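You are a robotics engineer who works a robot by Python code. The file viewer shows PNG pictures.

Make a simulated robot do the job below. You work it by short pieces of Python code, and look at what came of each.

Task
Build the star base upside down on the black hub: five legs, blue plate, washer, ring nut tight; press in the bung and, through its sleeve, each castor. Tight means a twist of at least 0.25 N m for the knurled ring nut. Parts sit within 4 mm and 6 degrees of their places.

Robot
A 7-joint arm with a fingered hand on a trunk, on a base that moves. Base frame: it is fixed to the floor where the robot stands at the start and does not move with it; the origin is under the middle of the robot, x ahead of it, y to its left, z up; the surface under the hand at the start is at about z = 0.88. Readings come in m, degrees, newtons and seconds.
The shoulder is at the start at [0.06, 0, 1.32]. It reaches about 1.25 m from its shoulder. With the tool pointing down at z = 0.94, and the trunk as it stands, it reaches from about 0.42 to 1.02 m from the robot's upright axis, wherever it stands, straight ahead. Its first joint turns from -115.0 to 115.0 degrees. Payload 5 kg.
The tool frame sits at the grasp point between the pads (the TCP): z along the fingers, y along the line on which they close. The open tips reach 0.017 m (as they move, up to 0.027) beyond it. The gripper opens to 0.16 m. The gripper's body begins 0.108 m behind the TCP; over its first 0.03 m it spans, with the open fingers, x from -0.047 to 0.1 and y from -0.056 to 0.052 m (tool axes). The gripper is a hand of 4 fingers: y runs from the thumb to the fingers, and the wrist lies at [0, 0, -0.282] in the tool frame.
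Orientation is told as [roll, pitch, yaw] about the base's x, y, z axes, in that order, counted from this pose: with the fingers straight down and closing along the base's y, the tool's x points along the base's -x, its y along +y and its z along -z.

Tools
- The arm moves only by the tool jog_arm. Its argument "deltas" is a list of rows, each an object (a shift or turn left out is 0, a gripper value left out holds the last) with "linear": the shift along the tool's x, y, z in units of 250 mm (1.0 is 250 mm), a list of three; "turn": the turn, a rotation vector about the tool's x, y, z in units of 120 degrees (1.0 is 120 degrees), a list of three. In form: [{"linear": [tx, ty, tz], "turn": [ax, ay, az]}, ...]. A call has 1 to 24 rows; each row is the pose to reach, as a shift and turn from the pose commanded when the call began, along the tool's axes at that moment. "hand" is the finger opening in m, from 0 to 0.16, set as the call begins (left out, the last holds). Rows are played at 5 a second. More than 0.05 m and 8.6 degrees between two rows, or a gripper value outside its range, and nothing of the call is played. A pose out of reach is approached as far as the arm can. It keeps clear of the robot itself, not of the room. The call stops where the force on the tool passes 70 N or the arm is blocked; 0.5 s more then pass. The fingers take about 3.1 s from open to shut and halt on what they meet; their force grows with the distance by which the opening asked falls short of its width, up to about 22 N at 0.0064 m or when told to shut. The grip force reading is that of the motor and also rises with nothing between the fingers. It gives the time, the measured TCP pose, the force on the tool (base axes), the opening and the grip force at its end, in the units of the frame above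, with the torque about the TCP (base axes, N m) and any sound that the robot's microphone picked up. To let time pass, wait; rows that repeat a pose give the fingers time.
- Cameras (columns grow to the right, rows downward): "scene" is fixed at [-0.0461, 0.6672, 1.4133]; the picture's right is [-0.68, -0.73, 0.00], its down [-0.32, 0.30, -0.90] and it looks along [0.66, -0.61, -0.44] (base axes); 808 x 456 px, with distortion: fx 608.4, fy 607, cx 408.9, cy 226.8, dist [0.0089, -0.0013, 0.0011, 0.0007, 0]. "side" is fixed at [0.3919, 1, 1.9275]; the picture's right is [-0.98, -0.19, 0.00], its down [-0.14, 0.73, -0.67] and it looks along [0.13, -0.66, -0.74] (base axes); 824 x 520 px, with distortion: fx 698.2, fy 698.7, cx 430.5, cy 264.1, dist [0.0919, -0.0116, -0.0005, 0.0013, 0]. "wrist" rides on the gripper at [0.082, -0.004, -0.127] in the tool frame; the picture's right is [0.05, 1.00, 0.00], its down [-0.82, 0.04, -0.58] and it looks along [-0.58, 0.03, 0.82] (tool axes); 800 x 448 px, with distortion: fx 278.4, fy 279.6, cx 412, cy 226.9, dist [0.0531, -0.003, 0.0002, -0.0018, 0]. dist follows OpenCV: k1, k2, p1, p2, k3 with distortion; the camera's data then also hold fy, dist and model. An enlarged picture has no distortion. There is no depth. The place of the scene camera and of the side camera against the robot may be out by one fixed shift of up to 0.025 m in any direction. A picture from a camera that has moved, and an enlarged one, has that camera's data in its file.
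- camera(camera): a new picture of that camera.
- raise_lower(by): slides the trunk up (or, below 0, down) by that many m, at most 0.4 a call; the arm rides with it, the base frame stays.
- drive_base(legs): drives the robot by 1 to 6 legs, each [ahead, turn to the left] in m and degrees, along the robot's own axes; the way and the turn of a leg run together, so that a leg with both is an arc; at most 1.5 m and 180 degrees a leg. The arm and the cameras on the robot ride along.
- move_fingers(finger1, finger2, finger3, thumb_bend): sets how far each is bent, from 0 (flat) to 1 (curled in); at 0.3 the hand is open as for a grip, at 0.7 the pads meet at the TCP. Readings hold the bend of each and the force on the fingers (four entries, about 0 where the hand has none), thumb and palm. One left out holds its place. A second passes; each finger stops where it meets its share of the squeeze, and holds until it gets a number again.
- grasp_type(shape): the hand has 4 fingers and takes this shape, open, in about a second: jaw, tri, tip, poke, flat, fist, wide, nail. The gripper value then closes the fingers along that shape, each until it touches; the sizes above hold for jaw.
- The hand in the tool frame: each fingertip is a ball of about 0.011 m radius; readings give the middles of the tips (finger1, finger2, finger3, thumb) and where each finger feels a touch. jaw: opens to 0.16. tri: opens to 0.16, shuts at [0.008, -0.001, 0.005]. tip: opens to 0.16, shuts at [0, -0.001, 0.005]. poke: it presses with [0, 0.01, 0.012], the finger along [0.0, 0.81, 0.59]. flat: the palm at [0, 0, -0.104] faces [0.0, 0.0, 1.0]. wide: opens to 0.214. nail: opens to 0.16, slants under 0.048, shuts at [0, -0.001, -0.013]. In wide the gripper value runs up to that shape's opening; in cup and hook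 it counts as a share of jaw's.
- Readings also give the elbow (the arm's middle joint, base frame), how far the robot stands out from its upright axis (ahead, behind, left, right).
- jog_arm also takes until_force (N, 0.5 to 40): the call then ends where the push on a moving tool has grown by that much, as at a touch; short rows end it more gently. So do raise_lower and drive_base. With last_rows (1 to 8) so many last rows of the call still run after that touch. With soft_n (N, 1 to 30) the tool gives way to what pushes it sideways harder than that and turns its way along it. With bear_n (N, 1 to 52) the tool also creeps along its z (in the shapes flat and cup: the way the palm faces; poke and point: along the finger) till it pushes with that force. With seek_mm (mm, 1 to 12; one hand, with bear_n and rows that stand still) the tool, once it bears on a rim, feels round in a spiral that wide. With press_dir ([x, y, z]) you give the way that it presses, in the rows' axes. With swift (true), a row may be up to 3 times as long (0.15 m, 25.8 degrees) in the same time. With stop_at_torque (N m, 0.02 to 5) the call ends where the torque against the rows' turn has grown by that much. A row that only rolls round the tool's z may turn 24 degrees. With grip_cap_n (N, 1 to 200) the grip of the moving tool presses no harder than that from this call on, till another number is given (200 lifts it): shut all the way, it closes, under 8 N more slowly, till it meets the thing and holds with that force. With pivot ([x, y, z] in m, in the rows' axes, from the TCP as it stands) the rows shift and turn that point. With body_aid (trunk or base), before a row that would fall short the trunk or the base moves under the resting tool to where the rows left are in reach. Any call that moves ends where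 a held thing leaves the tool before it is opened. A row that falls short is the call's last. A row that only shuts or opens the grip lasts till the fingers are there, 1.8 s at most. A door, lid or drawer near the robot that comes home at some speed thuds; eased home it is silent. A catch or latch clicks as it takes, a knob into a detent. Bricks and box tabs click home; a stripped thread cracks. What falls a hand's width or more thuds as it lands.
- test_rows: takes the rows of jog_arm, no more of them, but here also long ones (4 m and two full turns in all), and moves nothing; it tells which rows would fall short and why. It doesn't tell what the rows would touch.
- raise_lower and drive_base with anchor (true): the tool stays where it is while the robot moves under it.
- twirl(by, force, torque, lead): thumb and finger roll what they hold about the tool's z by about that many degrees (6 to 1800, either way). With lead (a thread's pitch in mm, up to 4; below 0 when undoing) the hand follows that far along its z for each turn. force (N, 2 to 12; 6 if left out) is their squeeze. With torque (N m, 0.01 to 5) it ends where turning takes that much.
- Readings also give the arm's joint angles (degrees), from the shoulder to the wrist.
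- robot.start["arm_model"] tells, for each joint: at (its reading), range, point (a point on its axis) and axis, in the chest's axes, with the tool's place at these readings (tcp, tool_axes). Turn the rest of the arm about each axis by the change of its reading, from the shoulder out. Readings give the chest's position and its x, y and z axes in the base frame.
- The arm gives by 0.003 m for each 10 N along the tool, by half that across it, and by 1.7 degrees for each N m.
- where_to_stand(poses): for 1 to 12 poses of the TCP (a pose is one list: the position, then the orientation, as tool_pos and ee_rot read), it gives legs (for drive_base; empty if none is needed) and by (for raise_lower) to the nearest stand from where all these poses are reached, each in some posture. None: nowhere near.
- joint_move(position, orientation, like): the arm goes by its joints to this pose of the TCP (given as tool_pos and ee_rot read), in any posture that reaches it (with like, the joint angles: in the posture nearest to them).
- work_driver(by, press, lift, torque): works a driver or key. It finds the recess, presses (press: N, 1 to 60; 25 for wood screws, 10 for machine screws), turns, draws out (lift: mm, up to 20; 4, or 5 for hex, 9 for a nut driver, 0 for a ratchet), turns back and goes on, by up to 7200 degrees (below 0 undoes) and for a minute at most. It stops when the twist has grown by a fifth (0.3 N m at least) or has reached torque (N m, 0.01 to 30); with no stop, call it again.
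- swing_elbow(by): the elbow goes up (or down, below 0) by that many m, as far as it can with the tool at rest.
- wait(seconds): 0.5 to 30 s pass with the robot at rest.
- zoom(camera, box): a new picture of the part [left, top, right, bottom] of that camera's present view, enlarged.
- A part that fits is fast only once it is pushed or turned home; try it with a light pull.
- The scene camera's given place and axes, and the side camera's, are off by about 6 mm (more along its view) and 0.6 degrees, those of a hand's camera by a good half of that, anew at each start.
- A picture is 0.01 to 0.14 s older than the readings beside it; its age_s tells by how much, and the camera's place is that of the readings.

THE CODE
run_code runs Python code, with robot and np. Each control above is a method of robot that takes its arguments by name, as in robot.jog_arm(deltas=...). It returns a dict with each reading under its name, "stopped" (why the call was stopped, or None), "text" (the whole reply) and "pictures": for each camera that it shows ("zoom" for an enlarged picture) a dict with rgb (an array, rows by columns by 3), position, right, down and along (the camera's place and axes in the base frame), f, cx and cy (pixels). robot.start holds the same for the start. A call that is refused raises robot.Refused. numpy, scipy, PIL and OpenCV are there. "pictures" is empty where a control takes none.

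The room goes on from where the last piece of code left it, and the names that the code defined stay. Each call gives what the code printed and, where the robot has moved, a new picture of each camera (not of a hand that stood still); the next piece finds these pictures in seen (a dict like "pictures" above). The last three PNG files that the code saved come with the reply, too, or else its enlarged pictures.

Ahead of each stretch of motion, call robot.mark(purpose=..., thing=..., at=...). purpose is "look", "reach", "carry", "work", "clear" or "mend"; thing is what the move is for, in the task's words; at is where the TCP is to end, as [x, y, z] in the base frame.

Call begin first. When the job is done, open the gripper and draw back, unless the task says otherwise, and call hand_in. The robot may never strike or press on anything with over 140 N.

Request:
begin()

```text
The code runs in /workdir/runs/start0.
t: 0.0
tool_pos: [0.6418, 0.0047, 1.1476]
ee_rot: [0.0, 0.0, 0.0]
wrist_force: [1.3, -0.2, -0.6]
wrist_torque: [0.05, -0.02, -0.02]
width: 0.1598
grip_force: 0.0
shape: jaw
bend: [0.3, 0.3, 0.3, 0.3]
finger forces: [0.1, 0.0, 0.1, 0.0, 0.0, 0.1]
fingertips: [[0.0307, 0.09, 0.0075], [0.0002, 0.0897, 0.0069], [-0.0303, 0.0903, 0.0069], [-0.0002, -0.092, 0.0042]]
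joint angles: [23.7, 28.0, 29.7, 114.8, -20.2, 42.2, -71.8]
elbow: [0.3125, -0.0888, 1.741]
trunk travel left (down, up): [-0.675, 0.315]
robot x, y, heading: [0.0035, -0.0003, 0.1]
stands out: [0.706, 0.31, 0.35, 0.35]
chest position: [0.0013, -0.0, 1.3198]
chest axes: [[1.0, 0.0, -0.0001], [0.0, 1.0, 0.0], [0.0001, 0.0, 1.0]]
at 0 s; pictures: scene, wrist, side
```

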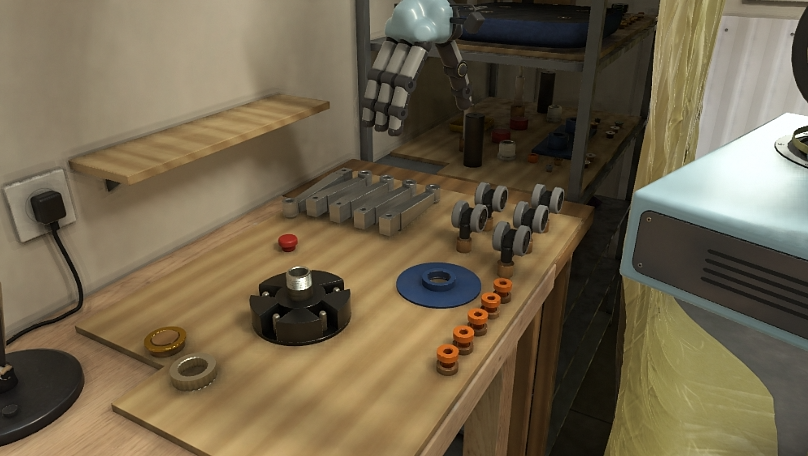

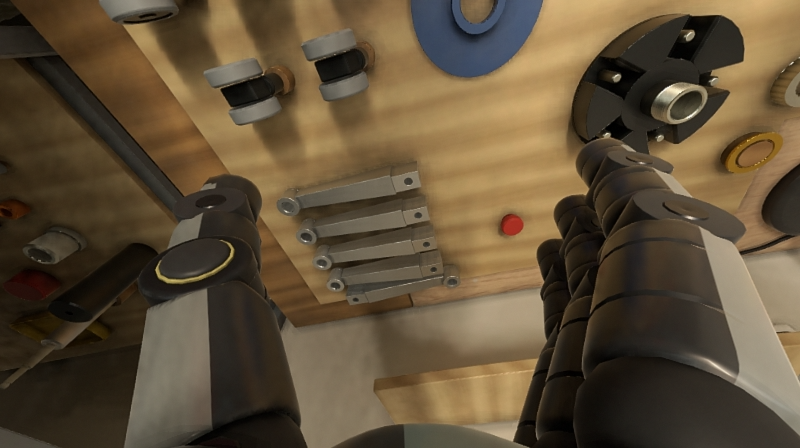

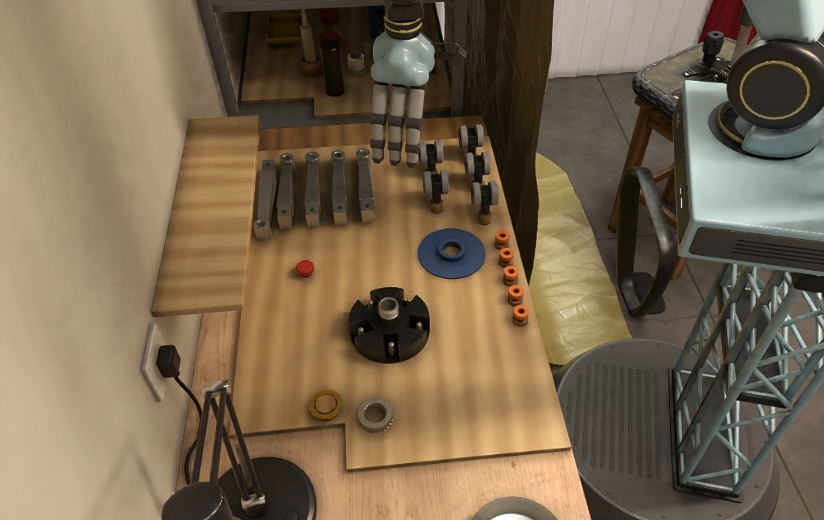

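```python
import numpy as np, cv2
from PIL import Image
print(robot.start.keys())
print(robot.start['text'])
for k,v in robot.start['pictures'].items():
    print(k,{a:b for a,b in v.items() if a!='rgb'})
print(robot.start['arm_model'])
def zoom(cam,box,name=None):
    r=robot.zoom(camera=cam,box=box)
    p=r['pictures']['zoom']
    if name: Image.fromarray(p['rgb']).save(name+'.png')
    return p
z1=zoom('scene',[235,250,365,360],'z1')
z2=zoom('scene',[270,155,450,260],'z2')
z3=zoom('scene',[420,170,580,290],'z3')
print({a:b for a,b in z1.items() if a!='rgb'}, z1['rgb'].shape)
```

```text
dict_keys(['stopped', 'text', 't', 'tool_pos', 'ee_rot', 'wrist_force', 'wrist_torque', 'width', 'grip_force', 'shape', 'bend', 'finger forces', 'fingertips', 'joint angles', 'elbow', 'trunk travel left (down, up)', 'robot x, y, heading', 'stands out', 'chest position', 'chest axes', 'pictures', 'arm_model'])
t: 0.0
tool_pos: [0.6418, 0.0047, 1.1476]
ee_rot: [0.0, 0.0, 0.0]
wrist_force: [1.3, -0.2, -0.6]
wrist_torque: [0.05, -0.02, -0.02]
width: 0.1598
grip_force: 0.0
shape: jaw
bend: [0.3, 0.3, 0.3, 0.3]
finger forces: [0.1, 0.0, 0.1, 0.0, 0.0, 0.1]
fingertips: [[0.0307, 0.09, 0.0075], [0.0002, 0.0897, 0.0069], [-0.0303, 0.0903, 0.0069], [-0.0002, -0.092, 0.0042]]
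joint angles: [23.7, 28.0, 29.7, 114.8, -20.2, 42.2, -71.8]
elbow: [0.3125, -0.0888, 1.741]
trunk travel left (down, up): [-0.675, 0.315]
robot x, y, heading: [0.0035, -0.0003, 0.1]
stands out: [0.706, 0.31, 0.35, 0.35]
chest position: [0.0013, -0.0, 1.3198]
chest axes: [[1.0, 0.0, -0.0001], [0.0, 1.0, 0.0], [0.0001, 0.0, 1.0]]
scene {'position': array([-0.0461,  0.6672,  1.4133]), 'right': array([-0.6794, -0.7337,  0.    ]), 'down': array([-0.3193,  0.2957, -0.9003]), 'along': array([ 0.6606, -0.6117, -0.4352]), 'f': 608.4, 'cx': 408.9, 'cy': 226.8, 'fy': 607.0, 'dist': array([ 0.0089, -0.0013,  0.0011,  0.0007,  0.    ]), 'model': 'radial', 'age_s': 0.065}
wrist {'position': array([ 5.5860e-01, -1.0000e-03,  1.2734e+00]), 'right': array([-0.0496,  0.9988,  0.0019]), 'down': array([0.8163, 0.0394, 0.5762]), 'along': array([ 0.5754,  0.0302, -0.8173]), 'f': 278.4, 'cx': 412.0, 'cy': 226.9, 'fy': 279.6, 'dist': array([ 0.0531, -0.003 ,  0.0002, -0.0018,  0.    ]), 'model': 'radial', 'age_s': 0.049}
side {'position': array([0.3919, 1.    , 1.9275]), 'right': array([-0.9815, -0.1914,  0.    ]), 'down': array([-0.1416,  0.7264, -0.6725]), 'along': array([ 0.1287, -0.6601, -0.7401]), 'f': 698.2, 'cx': 430.5, 'cy': 264.1, 'fy': 698.7, 'dist': array([ 0.0919, -0.0116, -0.0005,  0.0013,  0.    ]), 'model': 'radial', 'age_s': 0.054}
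{'at': [23.71, 28.02, 29.66, 114.84, -20.21, 42.15, -71.76], 'range': [[-112.0, 112.0], [-18.0, 155.0], [-147.0, 147.0], [2.0, 147.0], [-164.0, 164.0], [-115.0, 115.0], [-172.0, 172.0]], 'point': [[0.0599, -0.0001, -0.0999], [0.0599, -0.0001, 0.0001], [0.1243, -0.0283, 0.1323], [0.3135, -0.0881, 0.4231], [0.4407, -0.0618, 0.3411], [0.6404, 0.0042, 0.1088], [0.6404, 0.0043, 0.0388]], 'axis': [[0.0001, 0.0, -1.0], [0.402, 0.9156, 0.0001], [0.4301, -0.1889, 0.8828], [-0.0507, 0.9713, 0.2325], [0.6373, 0.2107, -0.7412], [-0.3132, 0.9497, 0.0007], [0.0, 0.0007, -1.0]], 'slides': [False, False, False, False, False, False, False], 'tcp': [0.6404, 0.0044, -0.1729], 'tool_axes': [[-1.0, -0.0002, 0.0], [-0.0002, 1.0, 0.0007], [0.0, 0.0007, -1.0]]}
{'position': array([-0.0461,  0.6672,  1.4133]), 'right': array([-0.6794, -0.7337,  0.    ]), 'down': array([-0.3193,  0.2957, -0.9003]), 'along': array([ 0.6606, -0.6117, -0.4352]), 'f': 2513.6, 'cx': 853.7, 'cy': -95.9, 'age_s': 0.065} (455, 808, 3)
at 0 s; pictures: z1.png, z2.png, z3.png
```

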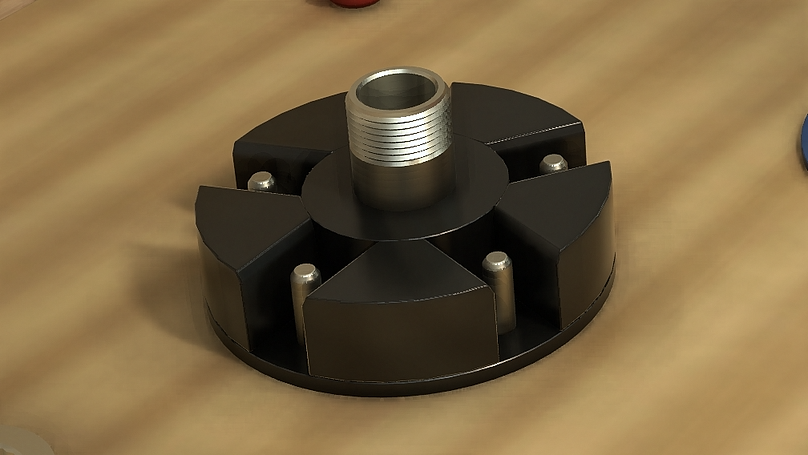

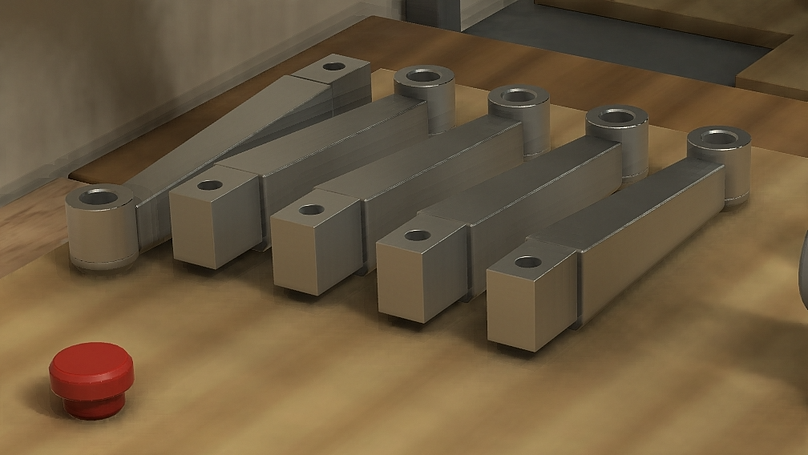

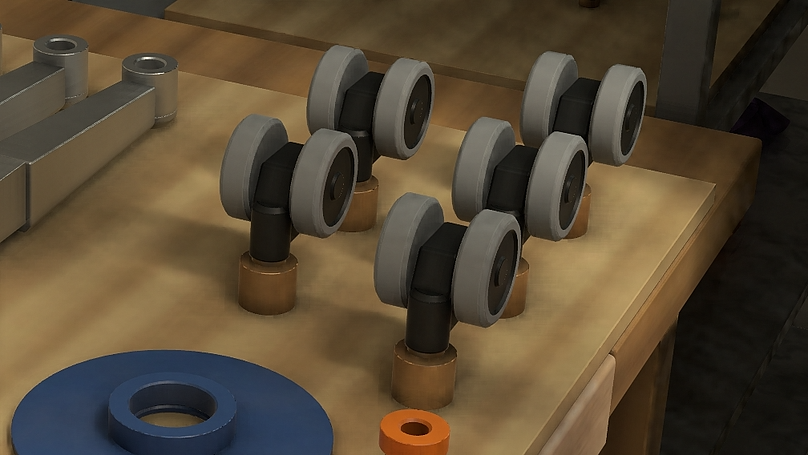

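```python
z4=zoom('scene',[390,255,540,385],'z4')
z5=zoom('scene',[125,315,245,400],'z5')
z6=zoom('side',[330,275,450,375],'z6')
```

```text
at 0 s; pictures: z4.png, z5.png, z6.png
```

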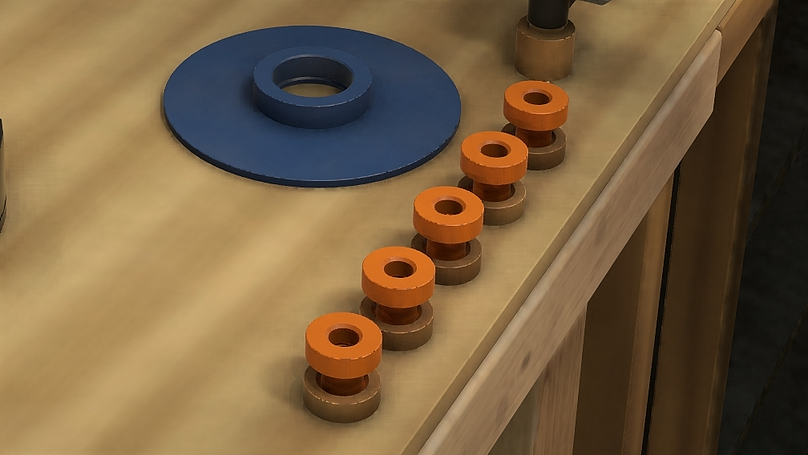

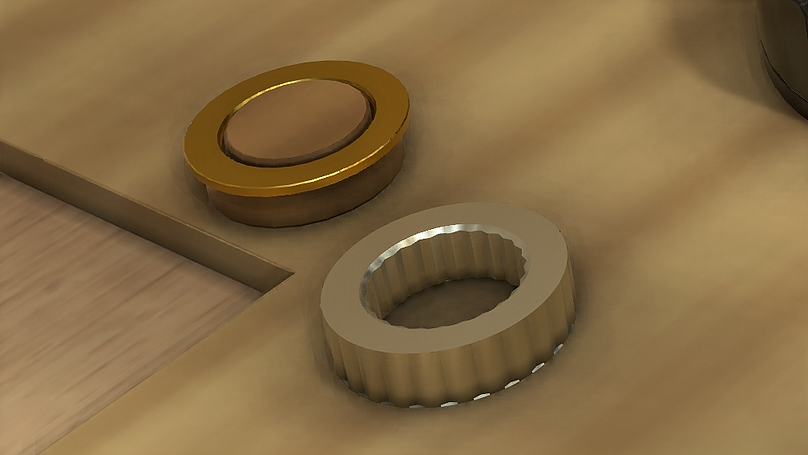

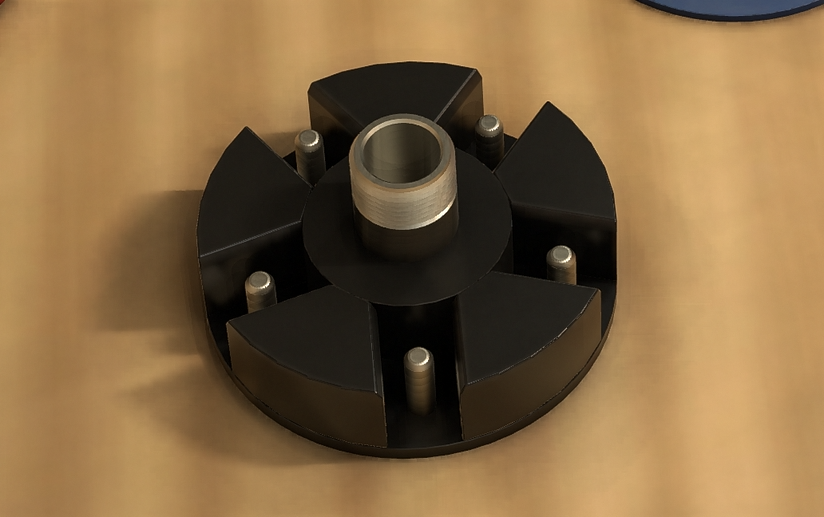

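```python
z7=zoom('side',[240,140,400,250],'z7')
z8=zoom('side',[400,115,560,235],'z8')
z9=zoom('side',[410,215,560,335],'z9')
```

```text
at 0 s; pictures: z7.png, z8.png, z9.png
```

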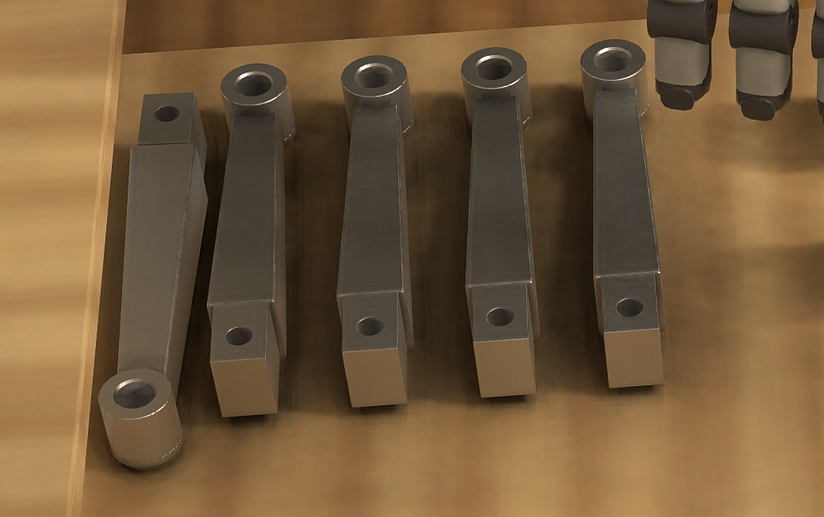

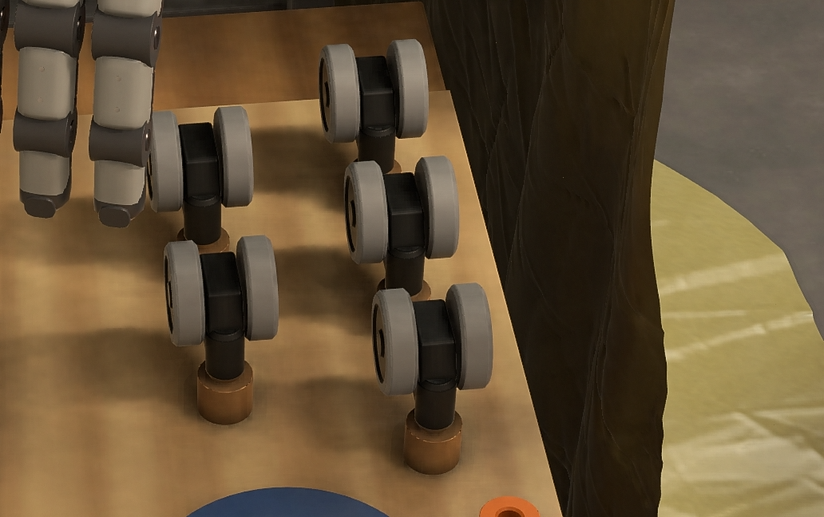

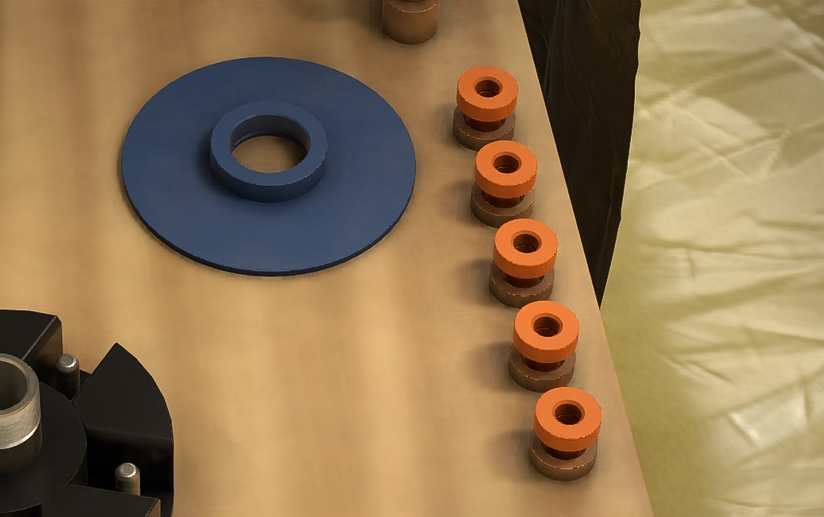

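```python
z10=zoom('wrist',[260,150,540,320],'z10')
z11=zoom('wrist',[560,0,800,190],'z11')
z12=zoom('wrist',[90,0,400,140],'z12')
```

```text
at 0 s; pictures: z10.png, z11.png, z12.png
```

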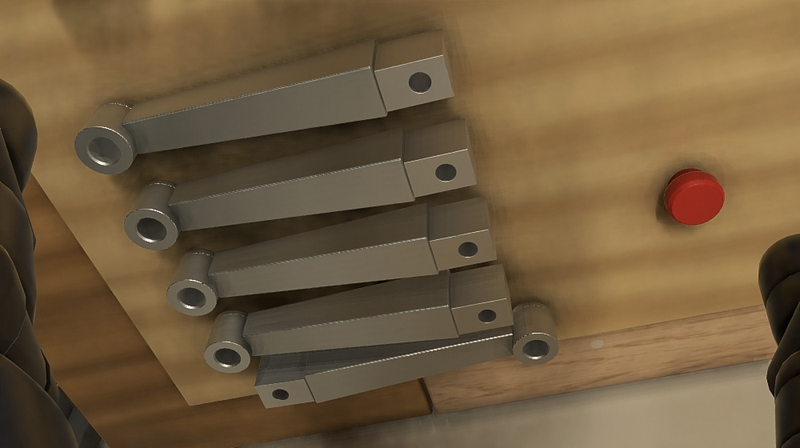

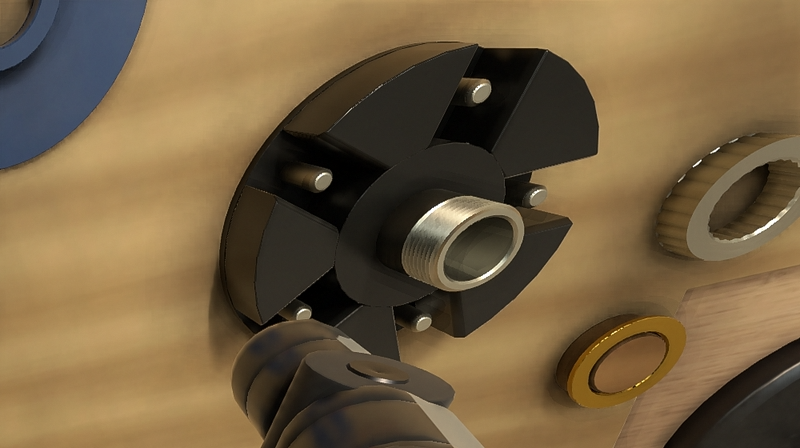

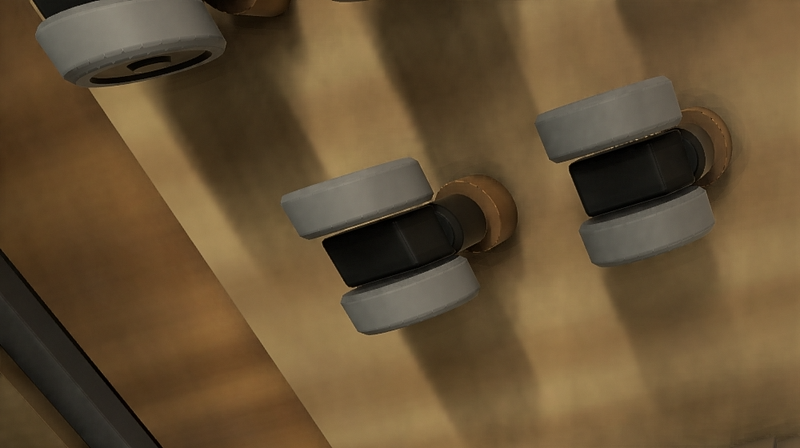

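```python
from scipy.optimize import least_squares
from scipy.spatial.transform import Rotation as Rot
np.set_printoptions(precision=4,suppress=True,linewidth=150)
def camR(p):
    R=np.array([p['right'],p['down'],p['along']]).T
    u,s,vt=np.linalg.svd(R); return u@vt
CORR={'scene':np.zeros(6),'side':np.zeros(6),'wrist':np.zeros(6)}
def pose(p,cam,c=None):
    c=CORR[cam] if c is None else c
    R=camR(p); t=np.array(p['position'],float)
    if cam=='wrist': t=t+R@c[:3]
    else: t=t+c[:3]
    return R@Rot.from_rotvec(c[3:]).as_matrix(),t
def proj(p,cam,X,c=None):
    R,t=pose(p,cam,c); X=np.atleast_2d(X)
    q=(X-t)@R; x=q[:,0]/q[:,2]; y=q[:,1]/q[:,2]
    if 'dist' in p:
        k1,k2,p1,p2,k3=p['dist']; r2=x*x+y*y; g=1+k1*r2+k2*r2*r2+k3*r2**3
        x,y=x*g+2*p1*x*y+p2*(r2+2*x*x), y*g+p1*(r2+2*y*y)+2*p2*x*y
    return np.c_[p['f']*x+p['cx'],p.get('fy',p['f'])*y+p['cy']]
def ray(p,cam,uv,c=None):
    R,t=pose(p,cam,c)
    if 'dist' in p:
        K=np.array([[p['f'],0,p['cx']],[0,p['fy'],p['cy']],[0,0,1]])
        x,y=cv2.undistortPoints(np.array([[uv]],float),K,np.array(p['dist']))[0,0]
    else: x,y=(uv[0]-p['cx'])/p['f'],(uv[1]-p['cy'])/p['f']
    d=R@np.array([x,y,1.]); return t,d/np.linalg.norm(d)
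def onz(p,cam,uv,z):
    t,d=ray(p,cam,uv); return t+d*(z-t[2])/d[2]
def tri(obs):
    A=np.zeros((3,3));b=np.zeros(3)
    for p,cam,uv in obs:
        t,d=ray(p,cam,uv); M=np.eye(3)-np.outer(d,d); A+=M;b+=M@t
    return np.linalg.solve(A,b)
OBS=[]
def add(p,cam,d):
    for k,uv in d.items(): OBS.append((k,p,cam,np.array(uv,float)))
add(z1,'scene',dict(pA=(262,177),pB=(305,270),pC=(496,258),pD=(553,160),post=(398,89)))
add(z6,'side',dict(pA=(258,279),pB=(418,355),pC=(561,253),pD=(488,123),pE=(308,137),post=(402,151)))
add(z11,'wrist',dict(pC=(481,92),pD=(323,181),pE=(302,316),pA=(423,322),pB=(538,196),post=(481,246)))
add(z2,'scene',dict(h1=(528,261),h2=(418,235),h3=(311,209),h4=(209,185),h5=(334,66),s1=(719,137),s2=(617,116),s3=(518,95),s4=(423,75),s5=(99,197),bung=(92,361)))
add(z7,'side',dict(h1=(629,307),h2=(499,316),h3=(370,326),h4=(239,336),h5=(167,113),s1=(613,60),s2=(494,68),s3=(374,76),s4=(253,84),s5=(133,393)))
add(z10,'wrist',dict(h1=(420,82),h2=(446,172),h3=(468,249),h4=(487,316),h5=(281,394),s1=(104,150),s2=(151,229),s3=(191,297),s4=(227,356),s5=(535,347),bung=(696,199)))
add(z4,'scene',dict(v1=(343,336),v2=(398,268),v3=(448,206),v4=(494,150),v5=(536,98),plate=(312,73)))
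add(z9,'side',dict(v1=(568,412),v2=(546,325),v3=(525,242),v4=(506,163),v5=(487,88),plate=(269,143)))
add(z5,'scene',dict(wash=(297,124)))
add(z11,'wrist',dict(wash=(629,362)))
def bundle(verbose=True):
    names=sorted({o[0] for o in OBS if sum(q[0]==o[0] for q in OBS)>1})
    X0=np.array([tri([(p,c,uv) for k,p,c,uv in OBS if k==n]) for n in names])
    idx={n:i for i,n in enumerate(names)}
    def res(v):
        cs={'scene':v[0:6],'side':v[6:12],'wrist':v[12:18]}; sh=v[18:21]; X=v[21:].reshape(-1,3); r=[]
        for k,p,c,uv in OBS:
            if k in idx: r+=list((proj(p,c,X[idx[k]],cs[c])[0]-uv)/1.0)
        for c in ('scene','side'):
            r+=list((cs[c][:3]-sh)/0.006)+list(cs[c][3:]/np.radians(0.6))
        r+=list(sh/0.012)+list(cs['wrist'][:3]/0.003)+list(cs['wrist'][3:]/np.radians(0.35))
        return np.array(r)
    v0=np.r_[CORR['scene'],CORR['side'],CORR['wrist'],0,0,0,X0.ravel()]
    s=least_squares(res,v0,x_scale=1e-3)
    for i,c in enumerate(('scene','side','wrist')): CORR[c]=s.x[6*i:6*i+6]
    P={n:s.x[21:].reshape(-1,3)[i] for n,i in idx.items()}
    if verbose:
        for c in CORR: print(c,CORR[c][:3]*1000,np.degrees(CORR[c][3:]))
        print('rms',np.sqrt(np.mean(s.fun**2)))
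        for n in names: print(n,P[n],[(c,np.round(proj(p,c,P[n])[0]-uv,1).tolist()) for k,p,c,uv in OBS if k==n])
    return P
P=bundle()
```

```text
scene [ 7.0468 16.3105 -4.38  ] [-0.4046  0.8026  0.0475]
side [ 0.4769 17.344  -8.5484] [-0.107  -0.074  -0.2226]
wrist [-0.9226 -0.0005 -0.442 ] [-0.1591  0.2644 -0.0938]
rms 0.4449684400858231
bung [0.8058 0.1738 0.9105] [('scene', [0.9, 0.8]), ('wrist', [0.7, 1.5])]
h1 [0.7271 0.0038 0.9291] [('scene', [-0.2, 0.2]), ('side', [0.2, -0.2]), ('wrist', [-0.0, 0.0])]
h2 [0.7813 0.0204 0.9286] [('scene', [-0.8, -0.3]), ('side', [0.5, 0.3]), ('wrist', [-0.7, -0.2])]
h3 [0.835  0.0375 0.9287] [('scene', [0.0, -0.2]), ('side', [-0.3, -0.0]), ('wrist', [0.1, -0.5])]
h4 [0.8891 0.0543 0.9283] [('scene', [0.1, -0.4]), ('side', [-0.5, -0.0]), ('wrist', [0.1, -1.0])]
h5 [ 0.972  -0.0826  0.9277] [('scene', [-0.3, -0.5]), ('side', [0.0, 0.4]), ('wrist', [-0.5, -0.4])]
pA [0.6581 0.3093 0.9235] [('scene', [-0.4, 0.0]), ('side', [0.5, -0.1]), ('wrist', [-0.2, 0.4])]
pB [0.5972 0.33   0.924 ] [('scene', [0.0, -0.2]), ('side', [-0.1, 0.2]), ('wrist', [-0.1, -0.2])]
pC [0.559  0.2788 0.9241] [('scene', [0.5, -0.3]), ('side', [-0.5, 0.5]), ('wrist', [0.1, -0.2])]
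pD [0.5963 0.2266 0.9236] [('scene', [-0.6, 0.1]), ('side', [0.0, -0.4]), ('wrist', [-0.3, -0.5])]
pE [0.6576 0.2451 0.9232] [('side', [-0.8, -0.3]), ('wrist', [0.1, -1.1])]
plate [0.5364 0.0674 0.9068] [('scene', [-0.7, 0.7]), ('side', [0.3, -0.9])]
post [0.613  0.2782 0.9665] [('scene', [-0.3, 0.7]), ('side', [0.8, -0.5]), ('wrist', [0.1, 1.0])]
s1 [ 0.7809 -0.1686  0.9219] [('scene', [0.0, 0.3]), ('side', [0.1, -0.4]), ('wrist', [0.2, 0.1])]
s2 [ 0.835  -0.1518  0.9216] [('scene', [-0.0, -0.0]), ('side', [-0.1, -0.1]), ('wrist', [0.1, -0.3])]
s3 [ 0.8892 -0.1351  0.9214] [('scene', [0.6, 0.1]), ('side', [-0.3, -0.2]), ('wrist', [0.5, 0.0])]
s4 [ 0.9434 -0.118   0.9213] [('scene', [0.5, 0.1]), ('side', [-0.1, 0.2]), ('wrist', [0.2, 0.6])]
s5 [0.925  0.0907 0.9213] [('scene', [0.1, 0.0]), ('side', [0.4, 0.5]), ('wrist', [-0.3, 1.2])]
v1 [0.3836 0.2093 0.9193] [('scene', [0.4, -0.5]), ('side', [-0.2, 0.7])]
v2 [0.3982 0.1629 0.9189] [('scene', [0.2, -0.2]), ('side', [-0.1, 0.3])]
v3 [0.4128 0.1164 0.9186] [('scene', [0.1, -0.1]), ('side', [-0.0, 0.1])]
v4 [0.427  0.0701 0.9183] [('scene', [0.1, -0.2]), ('side', [-0.1, 0.2])]
v5 [0.4415 0.0238 0.918 ] [('scene', [-0.1, 0.1]), ('side', [0.0, -0.1])]
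wash [0.6792 0.4556 0.9046] [('scene', [-0.1, -0.1]), ('wrist', [-0.1, -0.3])]
at 0 s; pictures: none, as the robot has not moved
```

```python
def toolR(rpy):
    R0=np.diag([-1.,1,-1])
    return Rot.from_euler('xyz',rpy,degrees=True).as_matrix()@R0
st=robot.start
Rt=toolR(st['ee_rot']); tp=np.array(st['tool_pos'])
tips=np.array(st['fingertips'])@Rt.T+tp
def draw(p,cam,pts=None,circles=None,lines=None,name='o',col=(0,255,0)):
    im=np.ascontiguousarray(p['rgb'].copy()); S=16
    if pts is not None:
        for u in proj(p,cam,np.array(pts)):
            if np.all(np.abs(u)<5000): cv2.circle(im,tuple(int(round(a*S)) for a in u),2*S,col,-1,cv2.LINE_AA,4)
    L=list(lines or [])
    for c in circles or []:
        cc,r=c[0],c[1]; a=np.linspace(0,2*np.pi,60)
        L.append(np.array(cc)+r*np.c_[np.cos(a),np.sin(a),0*a])
    for l in L:
        u=proj(p,cam,np.array(l))
        if np.all(np.abs(u)<20000): cv2.polylines(im,[np.round(u*S).astype(np.int32)],False,col,1,cv2.LINE_AA,4)
    if name: Image.fromarray(im).save(name+'.png')
    return im
def sph(p,cam,X,r):
    R,t=pose(p,cam); d=X-t; d/=np.linalg.norm(d); a=np.cross(d,[0,0.1,1]); a/=np.linalg.norm(a); b=np.cross(d,a)
    th=np.linspace(0,2*np.pi,50); return X+r*(np.outer(np.cos(th),a)+np.outer(np.sin(th),b))
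za=zoom('scene',[350,60,490,150]); draw(za,'scene',tips,lines=[sph(za,'scene',x,0.011) for x in tips],name='a')
zb=zoom('side',[340,80,470,180]); draw(zb,'side',tips,lines=[sph(zb,'side',x,0.011) for x in tips],name='b')
zc=st['pictures']['wrist']; draw(zc,'wrist',tips,lines=[sph(zc,'wrist',x,0.011) for x in tips],name='c')
```

```text
at 0 s; pictures: a.png, b.png, c.png
```

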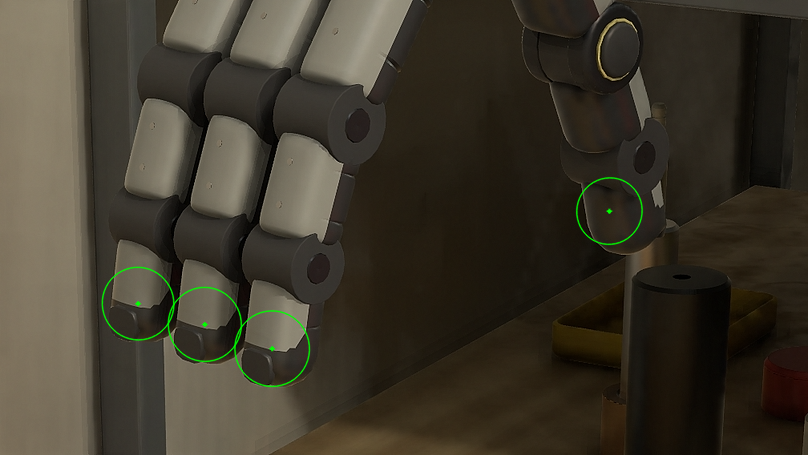

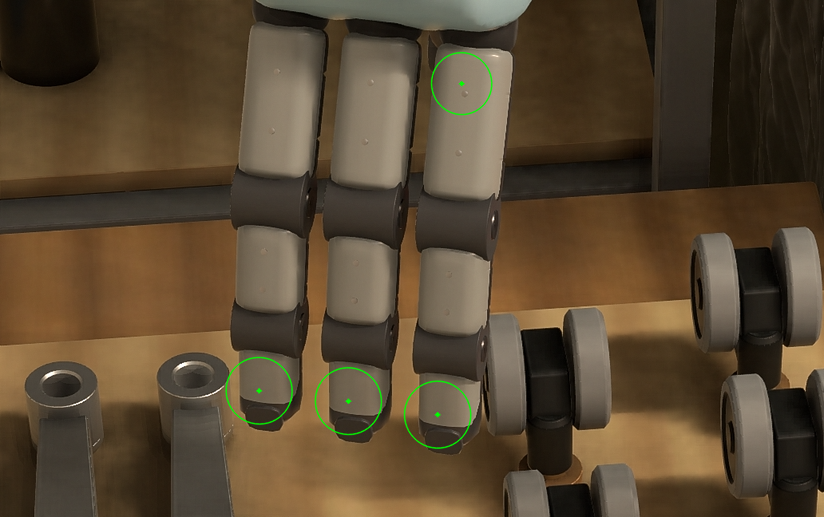

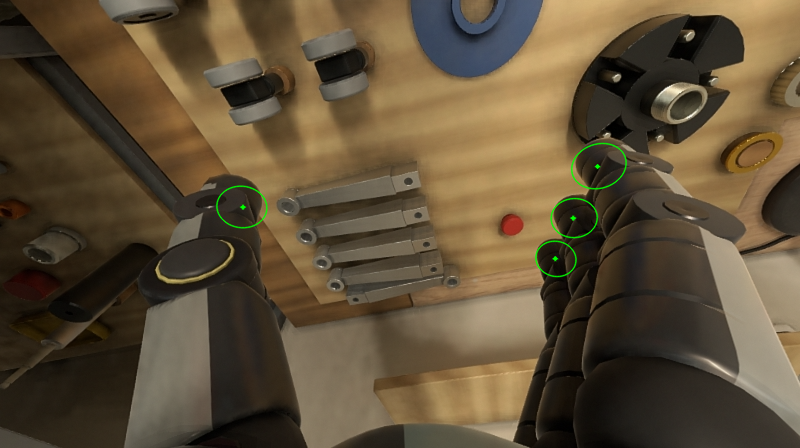

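```python
def up(p,box,name,k=None):
    im=Image.fromarray(p['rgb']).crop(box); k=k or max(1,int(900/(box[2]-box[0])))
    im.resize((im.width*k,im.height*k),Image.BICUBIC).save(name+'.png'); return k
za=zoom('scene',[330,168,460,241],'a')
zb=zoom('side',[295,140,425,230],'b')
zc=zoom('wrist',[270,150,430,240],'c')
for z in (za,zb,zc): print(z['f'],z['cx'],z['cy'])
```

```text
3781.8 490.3 366.4
4029.7 817.5 713.2
1397.0 705.5 382.5
at 0 s; pictures: a.png, b.png, c.png
```

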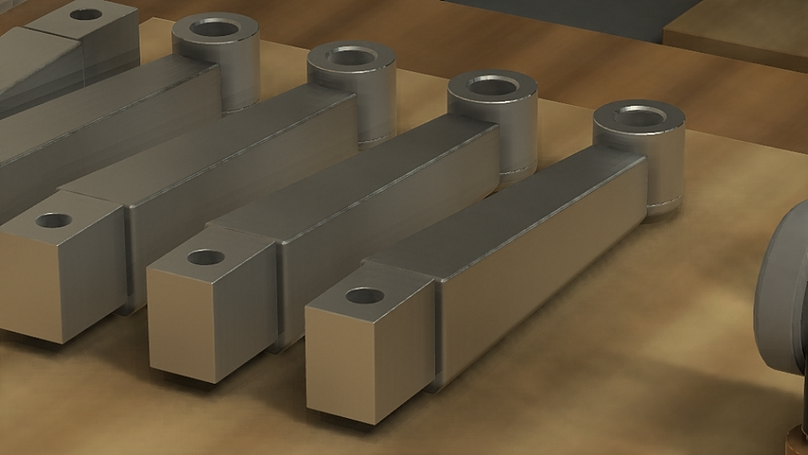

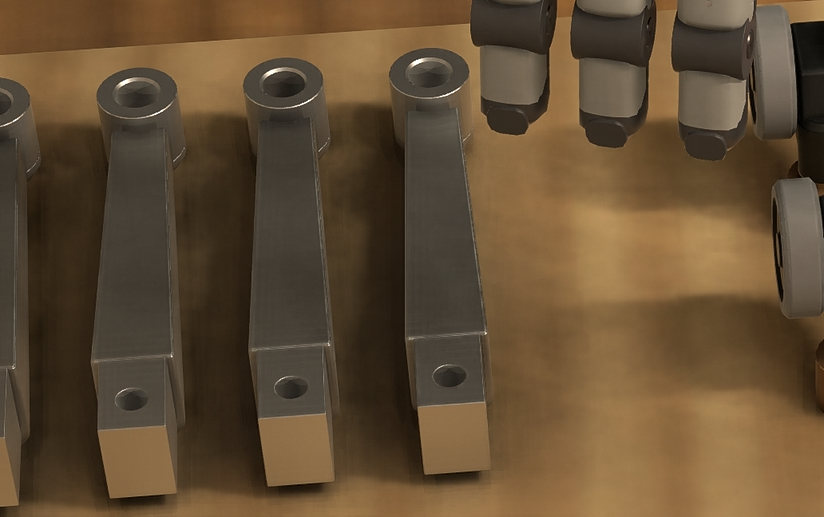

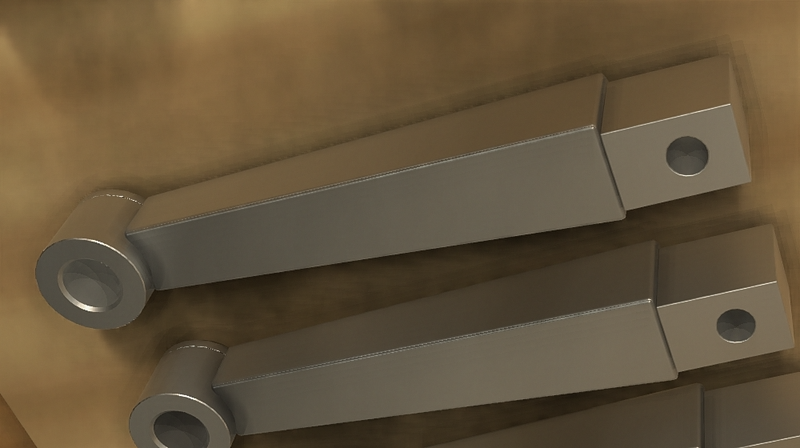

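```python
add(za,'scene',dict(t1=(374,322),t2=(304,305),t3=(376,424),t4=(306,407),b1=(443,280),b2=(362,260),b3=(442,388),b4=(646,157),h1=(365,295),s1=(639,116),h2=(206,257),s2=(492,86),h3=(54,220),s3=(352,56)))
add(zb,'side',dict(t1=(485,402),t2=(418,406),t3=(490,470),t4=(424,474),b1=(486,333),b2=(408,338),b4=(456,110),b5=(409,113),h1=(449,376),s1=(429,73),h2=(290,387),s2=(283,83),h3=(131,398),s3=(137,93)))
add(zc,'wrist',dict(t1=(731,105),t2=(750,182),t3=(727,56),b1=(595,126),b2=(625,219),b3=(603,74),b4=(127,235),b5=(154,290),h1=(687,156),s1=(90,284),h2=(736,325)))
add(z5,'scene',dict(notch=(295,271)))
add(z11,'wrist',dict(notch=(688,291)))
add(z3,'scene',dict(corn=(716,184)))
add(z8,'side',dict(corn=(450,90)))
P=bundle()
u=P['s1']-P['h1']; u[2]=0; u/=np.linalg.norm(u); v=np.cross([0,0,1],u)
print('dir',np.degrees(np.arctan2(u[1],u[0])))
for k in ['t1','t2','t3','t4','b1','b2','b3','b4','b5','s1']:
    d=P[k]-P['h1']; print(k,np.round(np.array([d@u,d@v,d[2]])*1000,1))
```

```text
scene [ 5.7508 19.1861 -3.4796] [-0.473   0.8096  0.1299]
side [ -2.2222  21.0809 -10.1447] [-0.0122 -0.2002 -0.2319]
wrist [-1.1116  0.094  -0.3995] [-0.1259  0.2806 -0.0246]
rms 0.5188088991120012
b1 [ 0.7214 -0.0214  0.9258] [('scene', [-0.2, 0.1]), ('side', [0.5, 0.0]), ('wrist', [-0.1, 0.3])]
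b2 [ 0.7487 -0.0129  0.9261] [('scene', [-0.6, -0.5]), ('side', [-0.6, -0.1]), ('wrist', [-0.3, -1.1])]
b3 [ 0.7217 -0.0213  0.8891] [('scene', [-0.3, -0.1]), ('wrist', [-0.2, -0.3])]
b4 [ 0.7704 -0.1602  0.9105] [('scene', [-0.3, 0.3]), ('side', [0.3, -0.3]), ('wrist', [-0.0, 0.1])]
b5 [ 0.7887 -0.1554  0.9104] [('side', [-1.3, -1.3]), ('wrist', [0.4, -1.4])]
bung [0.8075 0.1749 0.9085] [('scene', [1.0, 0.9]), ('wrist', [0.8, 1.8])]
corn [ 0.519  -0.3319  0.8835] [('scene', [0.1, -0.1]), ('side', [-0.1, 0.2])]
h1 [0.7286 0.0038 0.9264] [('scene', [0.0, 0.7]), ('side', [0.5, 0.1]), ('wrist', [-0.1, 0.7]), ('scene', [-0.3, -0.1]), ('side', [0.2, -0.4]), ('wrist', [0.0, 0.0])]
h2 [0.783  0.0206 0.9261] [('scene', [-0.8, -0.0]), ('side', [0.7, 0.5]), ('wrist', [-0.4, 0.3]), ('scene', [-0.5, -0.5]), ('side', [0.4, 0.2]), ('wrist', [-0.5, -0.1])]
h3 [0.8371 0.0374 0.926 ] [('scene', [0.5, 0.2]), ('side', [-0.3, -0.2]), ('wrist', [-0.4, -0.2]), ('scene', [-0.5, -0.5]), ('side', [0.4, 0.6])]
h4 [0.8913 0.0546 0.9259] [('scene', [0.2, -0.3]), ('side', [-0.5, -0.2]), ('wrist', [0.3, -0.9])]
h5 [ 0.9751 -0.0834  0.9249] [('scene', [-0.2, -0.5]), ('side', [0.1, 0.4]), ('wrist', [-0.4, -0.2])]
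notch [0.6428 0.4777 0.8892] [('scene', [-0.4, -0.4]), ('wrist', [-0.5, -1.2])]
pA [0.6588 0.3112 0.922 ] [('scene', [-0.0, 0.3]), ('side', [0.2, -0.2]), ('wrist', [0.1, 0.6])]
pB [0.5976 0.332  0.9226] [('scene', [0.4, 0.0]), ('side', [-0.3, 0.2]), ('wrist', [0.2, 0.1])]
pC [0.5593 0.2806 0.9225] [('scene', [0.8, -0.2]), ('side', [-0.1, 0.6]), ('wrist', [0.3, 0.5])]
pD [0.5968 0.2281 0.9219] [('scene', [-0.4, 0.2]), ('side', [0.3, -0.3]), ('wrist', [-0.1, 0.2])]
pE [0.6584 0.2466 0.9213] [('side', [-0.6, -0.2]), ('wrist', [0.1, -0.9])]
plate [0.5374 0.0677 0.9042] [('scene', [-0.6, 0.7]), ('side', [0.3, -0.9])]
post [0.6135 0.28   0.9651] [('scene', [-0.2, 1.1]), ('side', [0.7, -0.8]), ('wrist', [0.3, 1.3])]
s1 [ 0.7834 -0.1705  0.9184] [('scene', [0.6, 0.5]), ('side', [0.4, -0.3]), ('wrist', [-0.2, 1.2]), ('scene', [1.0, 0.6]), ('side', [0.5, 0.1]), ('wrist', [0.9, 1.2])]
s2 [ 0.8378 -0.1532  0.9183] [('scene', [-0.1, 0.1]), ('side', [-0.2, 0.1]), ('wrist', [0.1, 0.6]), ('scene', [0.5, -0.2]), ('side', [0.2, 0.4])]
s3 [ 0.892  -0.1364  0.9183] [('scene', [1.0, 0.3]), ('side', [0.1, -0.0]), ('wrist', [0.4, 0.3]), ('scene', [-0.3, -0.1]), ('side', [-0.2, 0.0])]
s4 [ 0.9464 -0.1191  0.9183] [('scene', [0.6, 0.2]), ('side', [0.0, 0.3]), ('wrist', [0.2, 0.9])]
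s5 [0.9272 0.0912 0.9191] [('scene', [0.2, 0.2]), ('side', [0.4, 0.4]), ('wrist', [-0.1, 1.2])]
t1 [0.7127 0.0147 0.9266] [('scene', [-0.8, -0.3]), ('side', [-0.5, -0.3]), ('wrist', [-0.3, -1.0])]
t2 [0.7356 0.0216 0.9265] [('scene', [0.7, -0.2]), ('side', [-0.6, 0.3]), ('wrist', [0.2, -0.0])]
t3 [0.7129 0.0143 0.8924] [('scene', [-1.1, 0.0]), ('side', [-0.0, -0.6]), ('wrist', [-0.4, -0.9])]
t4 [0.7358 0.0215 0.8923] [('scene', [0.4, -0.4]), ('side', [-0.2, 0.6])]
v1 [0.384  0.2104 0.917 ] [('scene', [0.5, -0.6]), ('side', [-0.2, 0.8])]
v2 [0.3987 0.1636 0.9165] [('scene', [0.2, -0.3]), ('side', [-0.1, 0.4])]
v3 [0.4134 0.1168 0.916 ] [('scene', [0.1, -0.1]), ('side', [-0.0, 0.1])]
v4 [0.4277 0.0702 0.9155] [('scene', [0.2, -0.2]), ('side', [-0.1, 0.2])]
v5 [0.4424 0.0235 0.915 ] [('scene', [-0.1, 0.1]), ('side', [0.0, -0.1])]
wash [0.6802 0.458  0.9032] [('scene', [0.0, 0.0]), ('wrist', [0.0, 0.1])]
dir -72.56365038682623
t1 [-15.2 -11.9   0.2]
t2 [-14.9  12.    0.1]
t3 [-14.7 -11.9 -34. ]
t4 [-14.7  12.2 -34.1]
b1 [ 21.9 -14.5  -0.6]
b2 [21.9 14.2 -0.2]
b3 [ 21.9 -14.1 -37.3]
b4 [168.9  -9.3 -15.9]
b5 [169.8   9.6 -16. ]
s1 [182.7   0.   -8. ]
at 0 s; pictures: none, as the robot has not moved
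```

```python
GROUPS=[['h1','h2','h3','h4','h5'],['s1','s2','s3','s4','s5'],['pA','pB','pC','pD','pE'],['v1','v2','v3','v4','v5'],['notch','corn']]
ANCH=[]   # (known X, pic, cam, uv, sigma px)
zA=zoom('scene',[350,60,490,150]); zB=zoom('side',[340,80,470,180])
for x,d in zip(tips[:3],[(3,0),(3,1),(2,2)]): ANCH.append((x,zA,'scene',proj(zA,'scene',x)[0]+0*np.array(d),6))
def bundle(verbose=True,show=None):
    names=sorted({o[0] for o in OBS if sum(q[0]==o[0] for q in OBS)>1})
    X0=np.array([tri([(p,c,uv) for k,p,c,uv in OBS if k==n]) for n in names])
    idx={n:i for i,n in enumerate(names)}
    pics={}
    for k,p,c,uv in OBS:
        if k in idx: pics.setdefault(id(p),(p,c,[],[])); pics[id(p)][2].append(idx[k]); pics[id(p)][3].append(uv)
    def res(v):
        cs={'scene':v[0:6],'side':v[6:12],'wrist':v[12:18]}; sh=v[18:21]; X=v[21:].reshape(-1,3); r=[]
        for p,c,ii,uv in pics.values():
            r+=list(((proj(p,c,X[ii],cs[c])-np.array(uv))/p.get('sig',1.0)).ravel())
        for c in ('scene','side'):
            r+=list((cs[c][:3]-sh)/0.006)+list(cs[c][3:]/np.radians(0.6))
        r+=list(sh/0.012)+list(cs['wrist'][:3]/0.003)+list(cs['wrist'][3:]/np.radians(0.35))
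        for g in GROUPS:
            z=X[[idx[n] for n in g if n in idx],2]; r+=list((z-z.mean())/0.0002)
        for x,p,c,uv,s in ANCH: r+=list((proj(p,c,x,cs[c])[0]-uv)/s)
        return np.array(r)
    v0=np.r_[CORR['scene'],CORR['side'],CORR['wrist'],0,0,0,X0.ravel()]
    s=least_squares(res,v0,x_scale=1e-3)
    for i,c in enumerate(('scene','side','wrist')): CORR[c]=s.x[6*i:6*i+6]
    P={n:s.x[21:].reshape(-1,3)[i] for n,i in idx.items()}
    if verbose:
        for c in CORR: print(c,CORR[c][:3]*1000,np.degrees(CORR[c][3:]))
        print('rms',np.sqrt(np.mean(s.fun**2)))
        for n in (show or names): print(n,P[n],[(c[:2],np.round(proj(p,c,P[n])[0]-uv,1).tolist()) for k,p,c,uv in OBS if k==n])
    return P
ANCH=[]
P=bundle(show=['h1','s1','h5','s5','pA','pB','pC','pD','pE','post','plate','notch','corn','bung','wash','v1','v5','b3','t3'])
zh=zoom('scene',[236,265,366,350],'a')
zp=zoom('scene',[380,250,510,323],'b')
zn=zoom('side',[290,370,420,450],'c')
```

```text
scene [ 6.3819 18.7289 -9.0578] [-0.078   0.8395  0.0613]
side [ -2.9407  22.7275 -14.8251] [ 0.2824 -0.2694 -0.1006]
wrist [-1.1441  0.2588 -0.6319] [-0.4186  0.0106 -0.1888]
rms 0.5165975964188587
h1 [0.73   0.0018 0.9286] [('sc', [0.0, 0.8]), ('si', [0.5, 0.1]), ('wr', [-0.1, 0.7]), ('sc', [-0.3, 0.1]), ('si', [0.1, -0.3]), ('wr', [-0.1, 0.0])]
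s1 [ 0.7844 -0.1719  0.9221] [('sc', [0.6, 0.6]), ('si', [0.4, -0.3]), ('wr', [-0.2, 1.2]), ('sc', [1.0, 0.6]), ('si', [0.4, 0.1]), ('wr', [0.9, 1.2])]
h5 [ 0.9759 -0.0852  0.9286] [('sc', [-0.1, -0.3]), ('si', [-0.0, 0.4]), ('wr', [-0.4, -0.2])]
s5 [0.9281 0.0892 0.922 ] [('sc', [0.1, -0.3]), ('si', [0.6, 0.2]), ('wr', [0.2, 1.4])]
pA [0.6606 0.3085 0.9221] [('sc', [-0.1, 0.1]), ('si', [0.4, -0.2]), ('wr', [0.2, 0.7])]
pB [0.5996 0.3292 0.9222] [('sc', [0.4, 0.1]), ('si', [-0.3, 0.2]), ('wr', [0.1, 0.1])]
pC [0.5613 0.2779 0.9222] [('sc', [0.8, 0.0]), ('si', [-0.3, 0.7]), ('wr', [0.0, 0.4])]
pD [0.5987 0.2255 0.9222] [('sc', [-0.4, 0.2]), ('si', [0.3, -0.3]), ('wr', [-0.1, 0.1])]
pE [0.6601 0.2441 0.9221] [('si', [-0.6, -0.6]), ('wr', [0.5, -0.8])]
post [0.6152 0.2775 0.9651] [('sc', [-0.1, 1.0]), ('si', [0.8, -0.7]), ('wr', [0.3, 1.4])]
plate [0.5391 0.0656 0.9054] [('sc', [-0.6, 0.7]), ('si', [0.3, -0.9])]
notch [0.6449 0.4746 0.8882] [('sc', [-0.5, -0.3]), ('wr', [-0.7, -1.3])]
corn [ 0.5201 -0.3316  0.8881] [('sc', [-0.1, -0.6]), ('si', [0.3, 0.3])]
bung [0.8089 0.1724 0.91  ] [('sc', [1.0, 0.9]), ('wr', [0.8, 1.8])]
wash [0.6821 0.455  0.9025] [('sc', [0.0, 0.0]), ('wr', [0.0, 0.0])]
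v1 [0.386  0.2078 0.9165] [('sc', [0.6, -0.3]), ('si', [-0.5, 0.8])]
v5 [0.444  0.0219 0.9165] [('sc', [-0.2, -0.1]), ('si', [0.2, -0.1])]
b3 [ 0.7233 -0.0233  0.8916] [('sc', [-0.4, -0.2]), ('wr', [-0.2, -0.4])]
t3 [0.7144 0.0121 0.8946] [('sc', [-1.2, -0.0]), ('si', [-0.2, -0.7]), ('wr', [-0.4, -1.0])]
at 0 s; pictures: a.png, b.png, c.png
```

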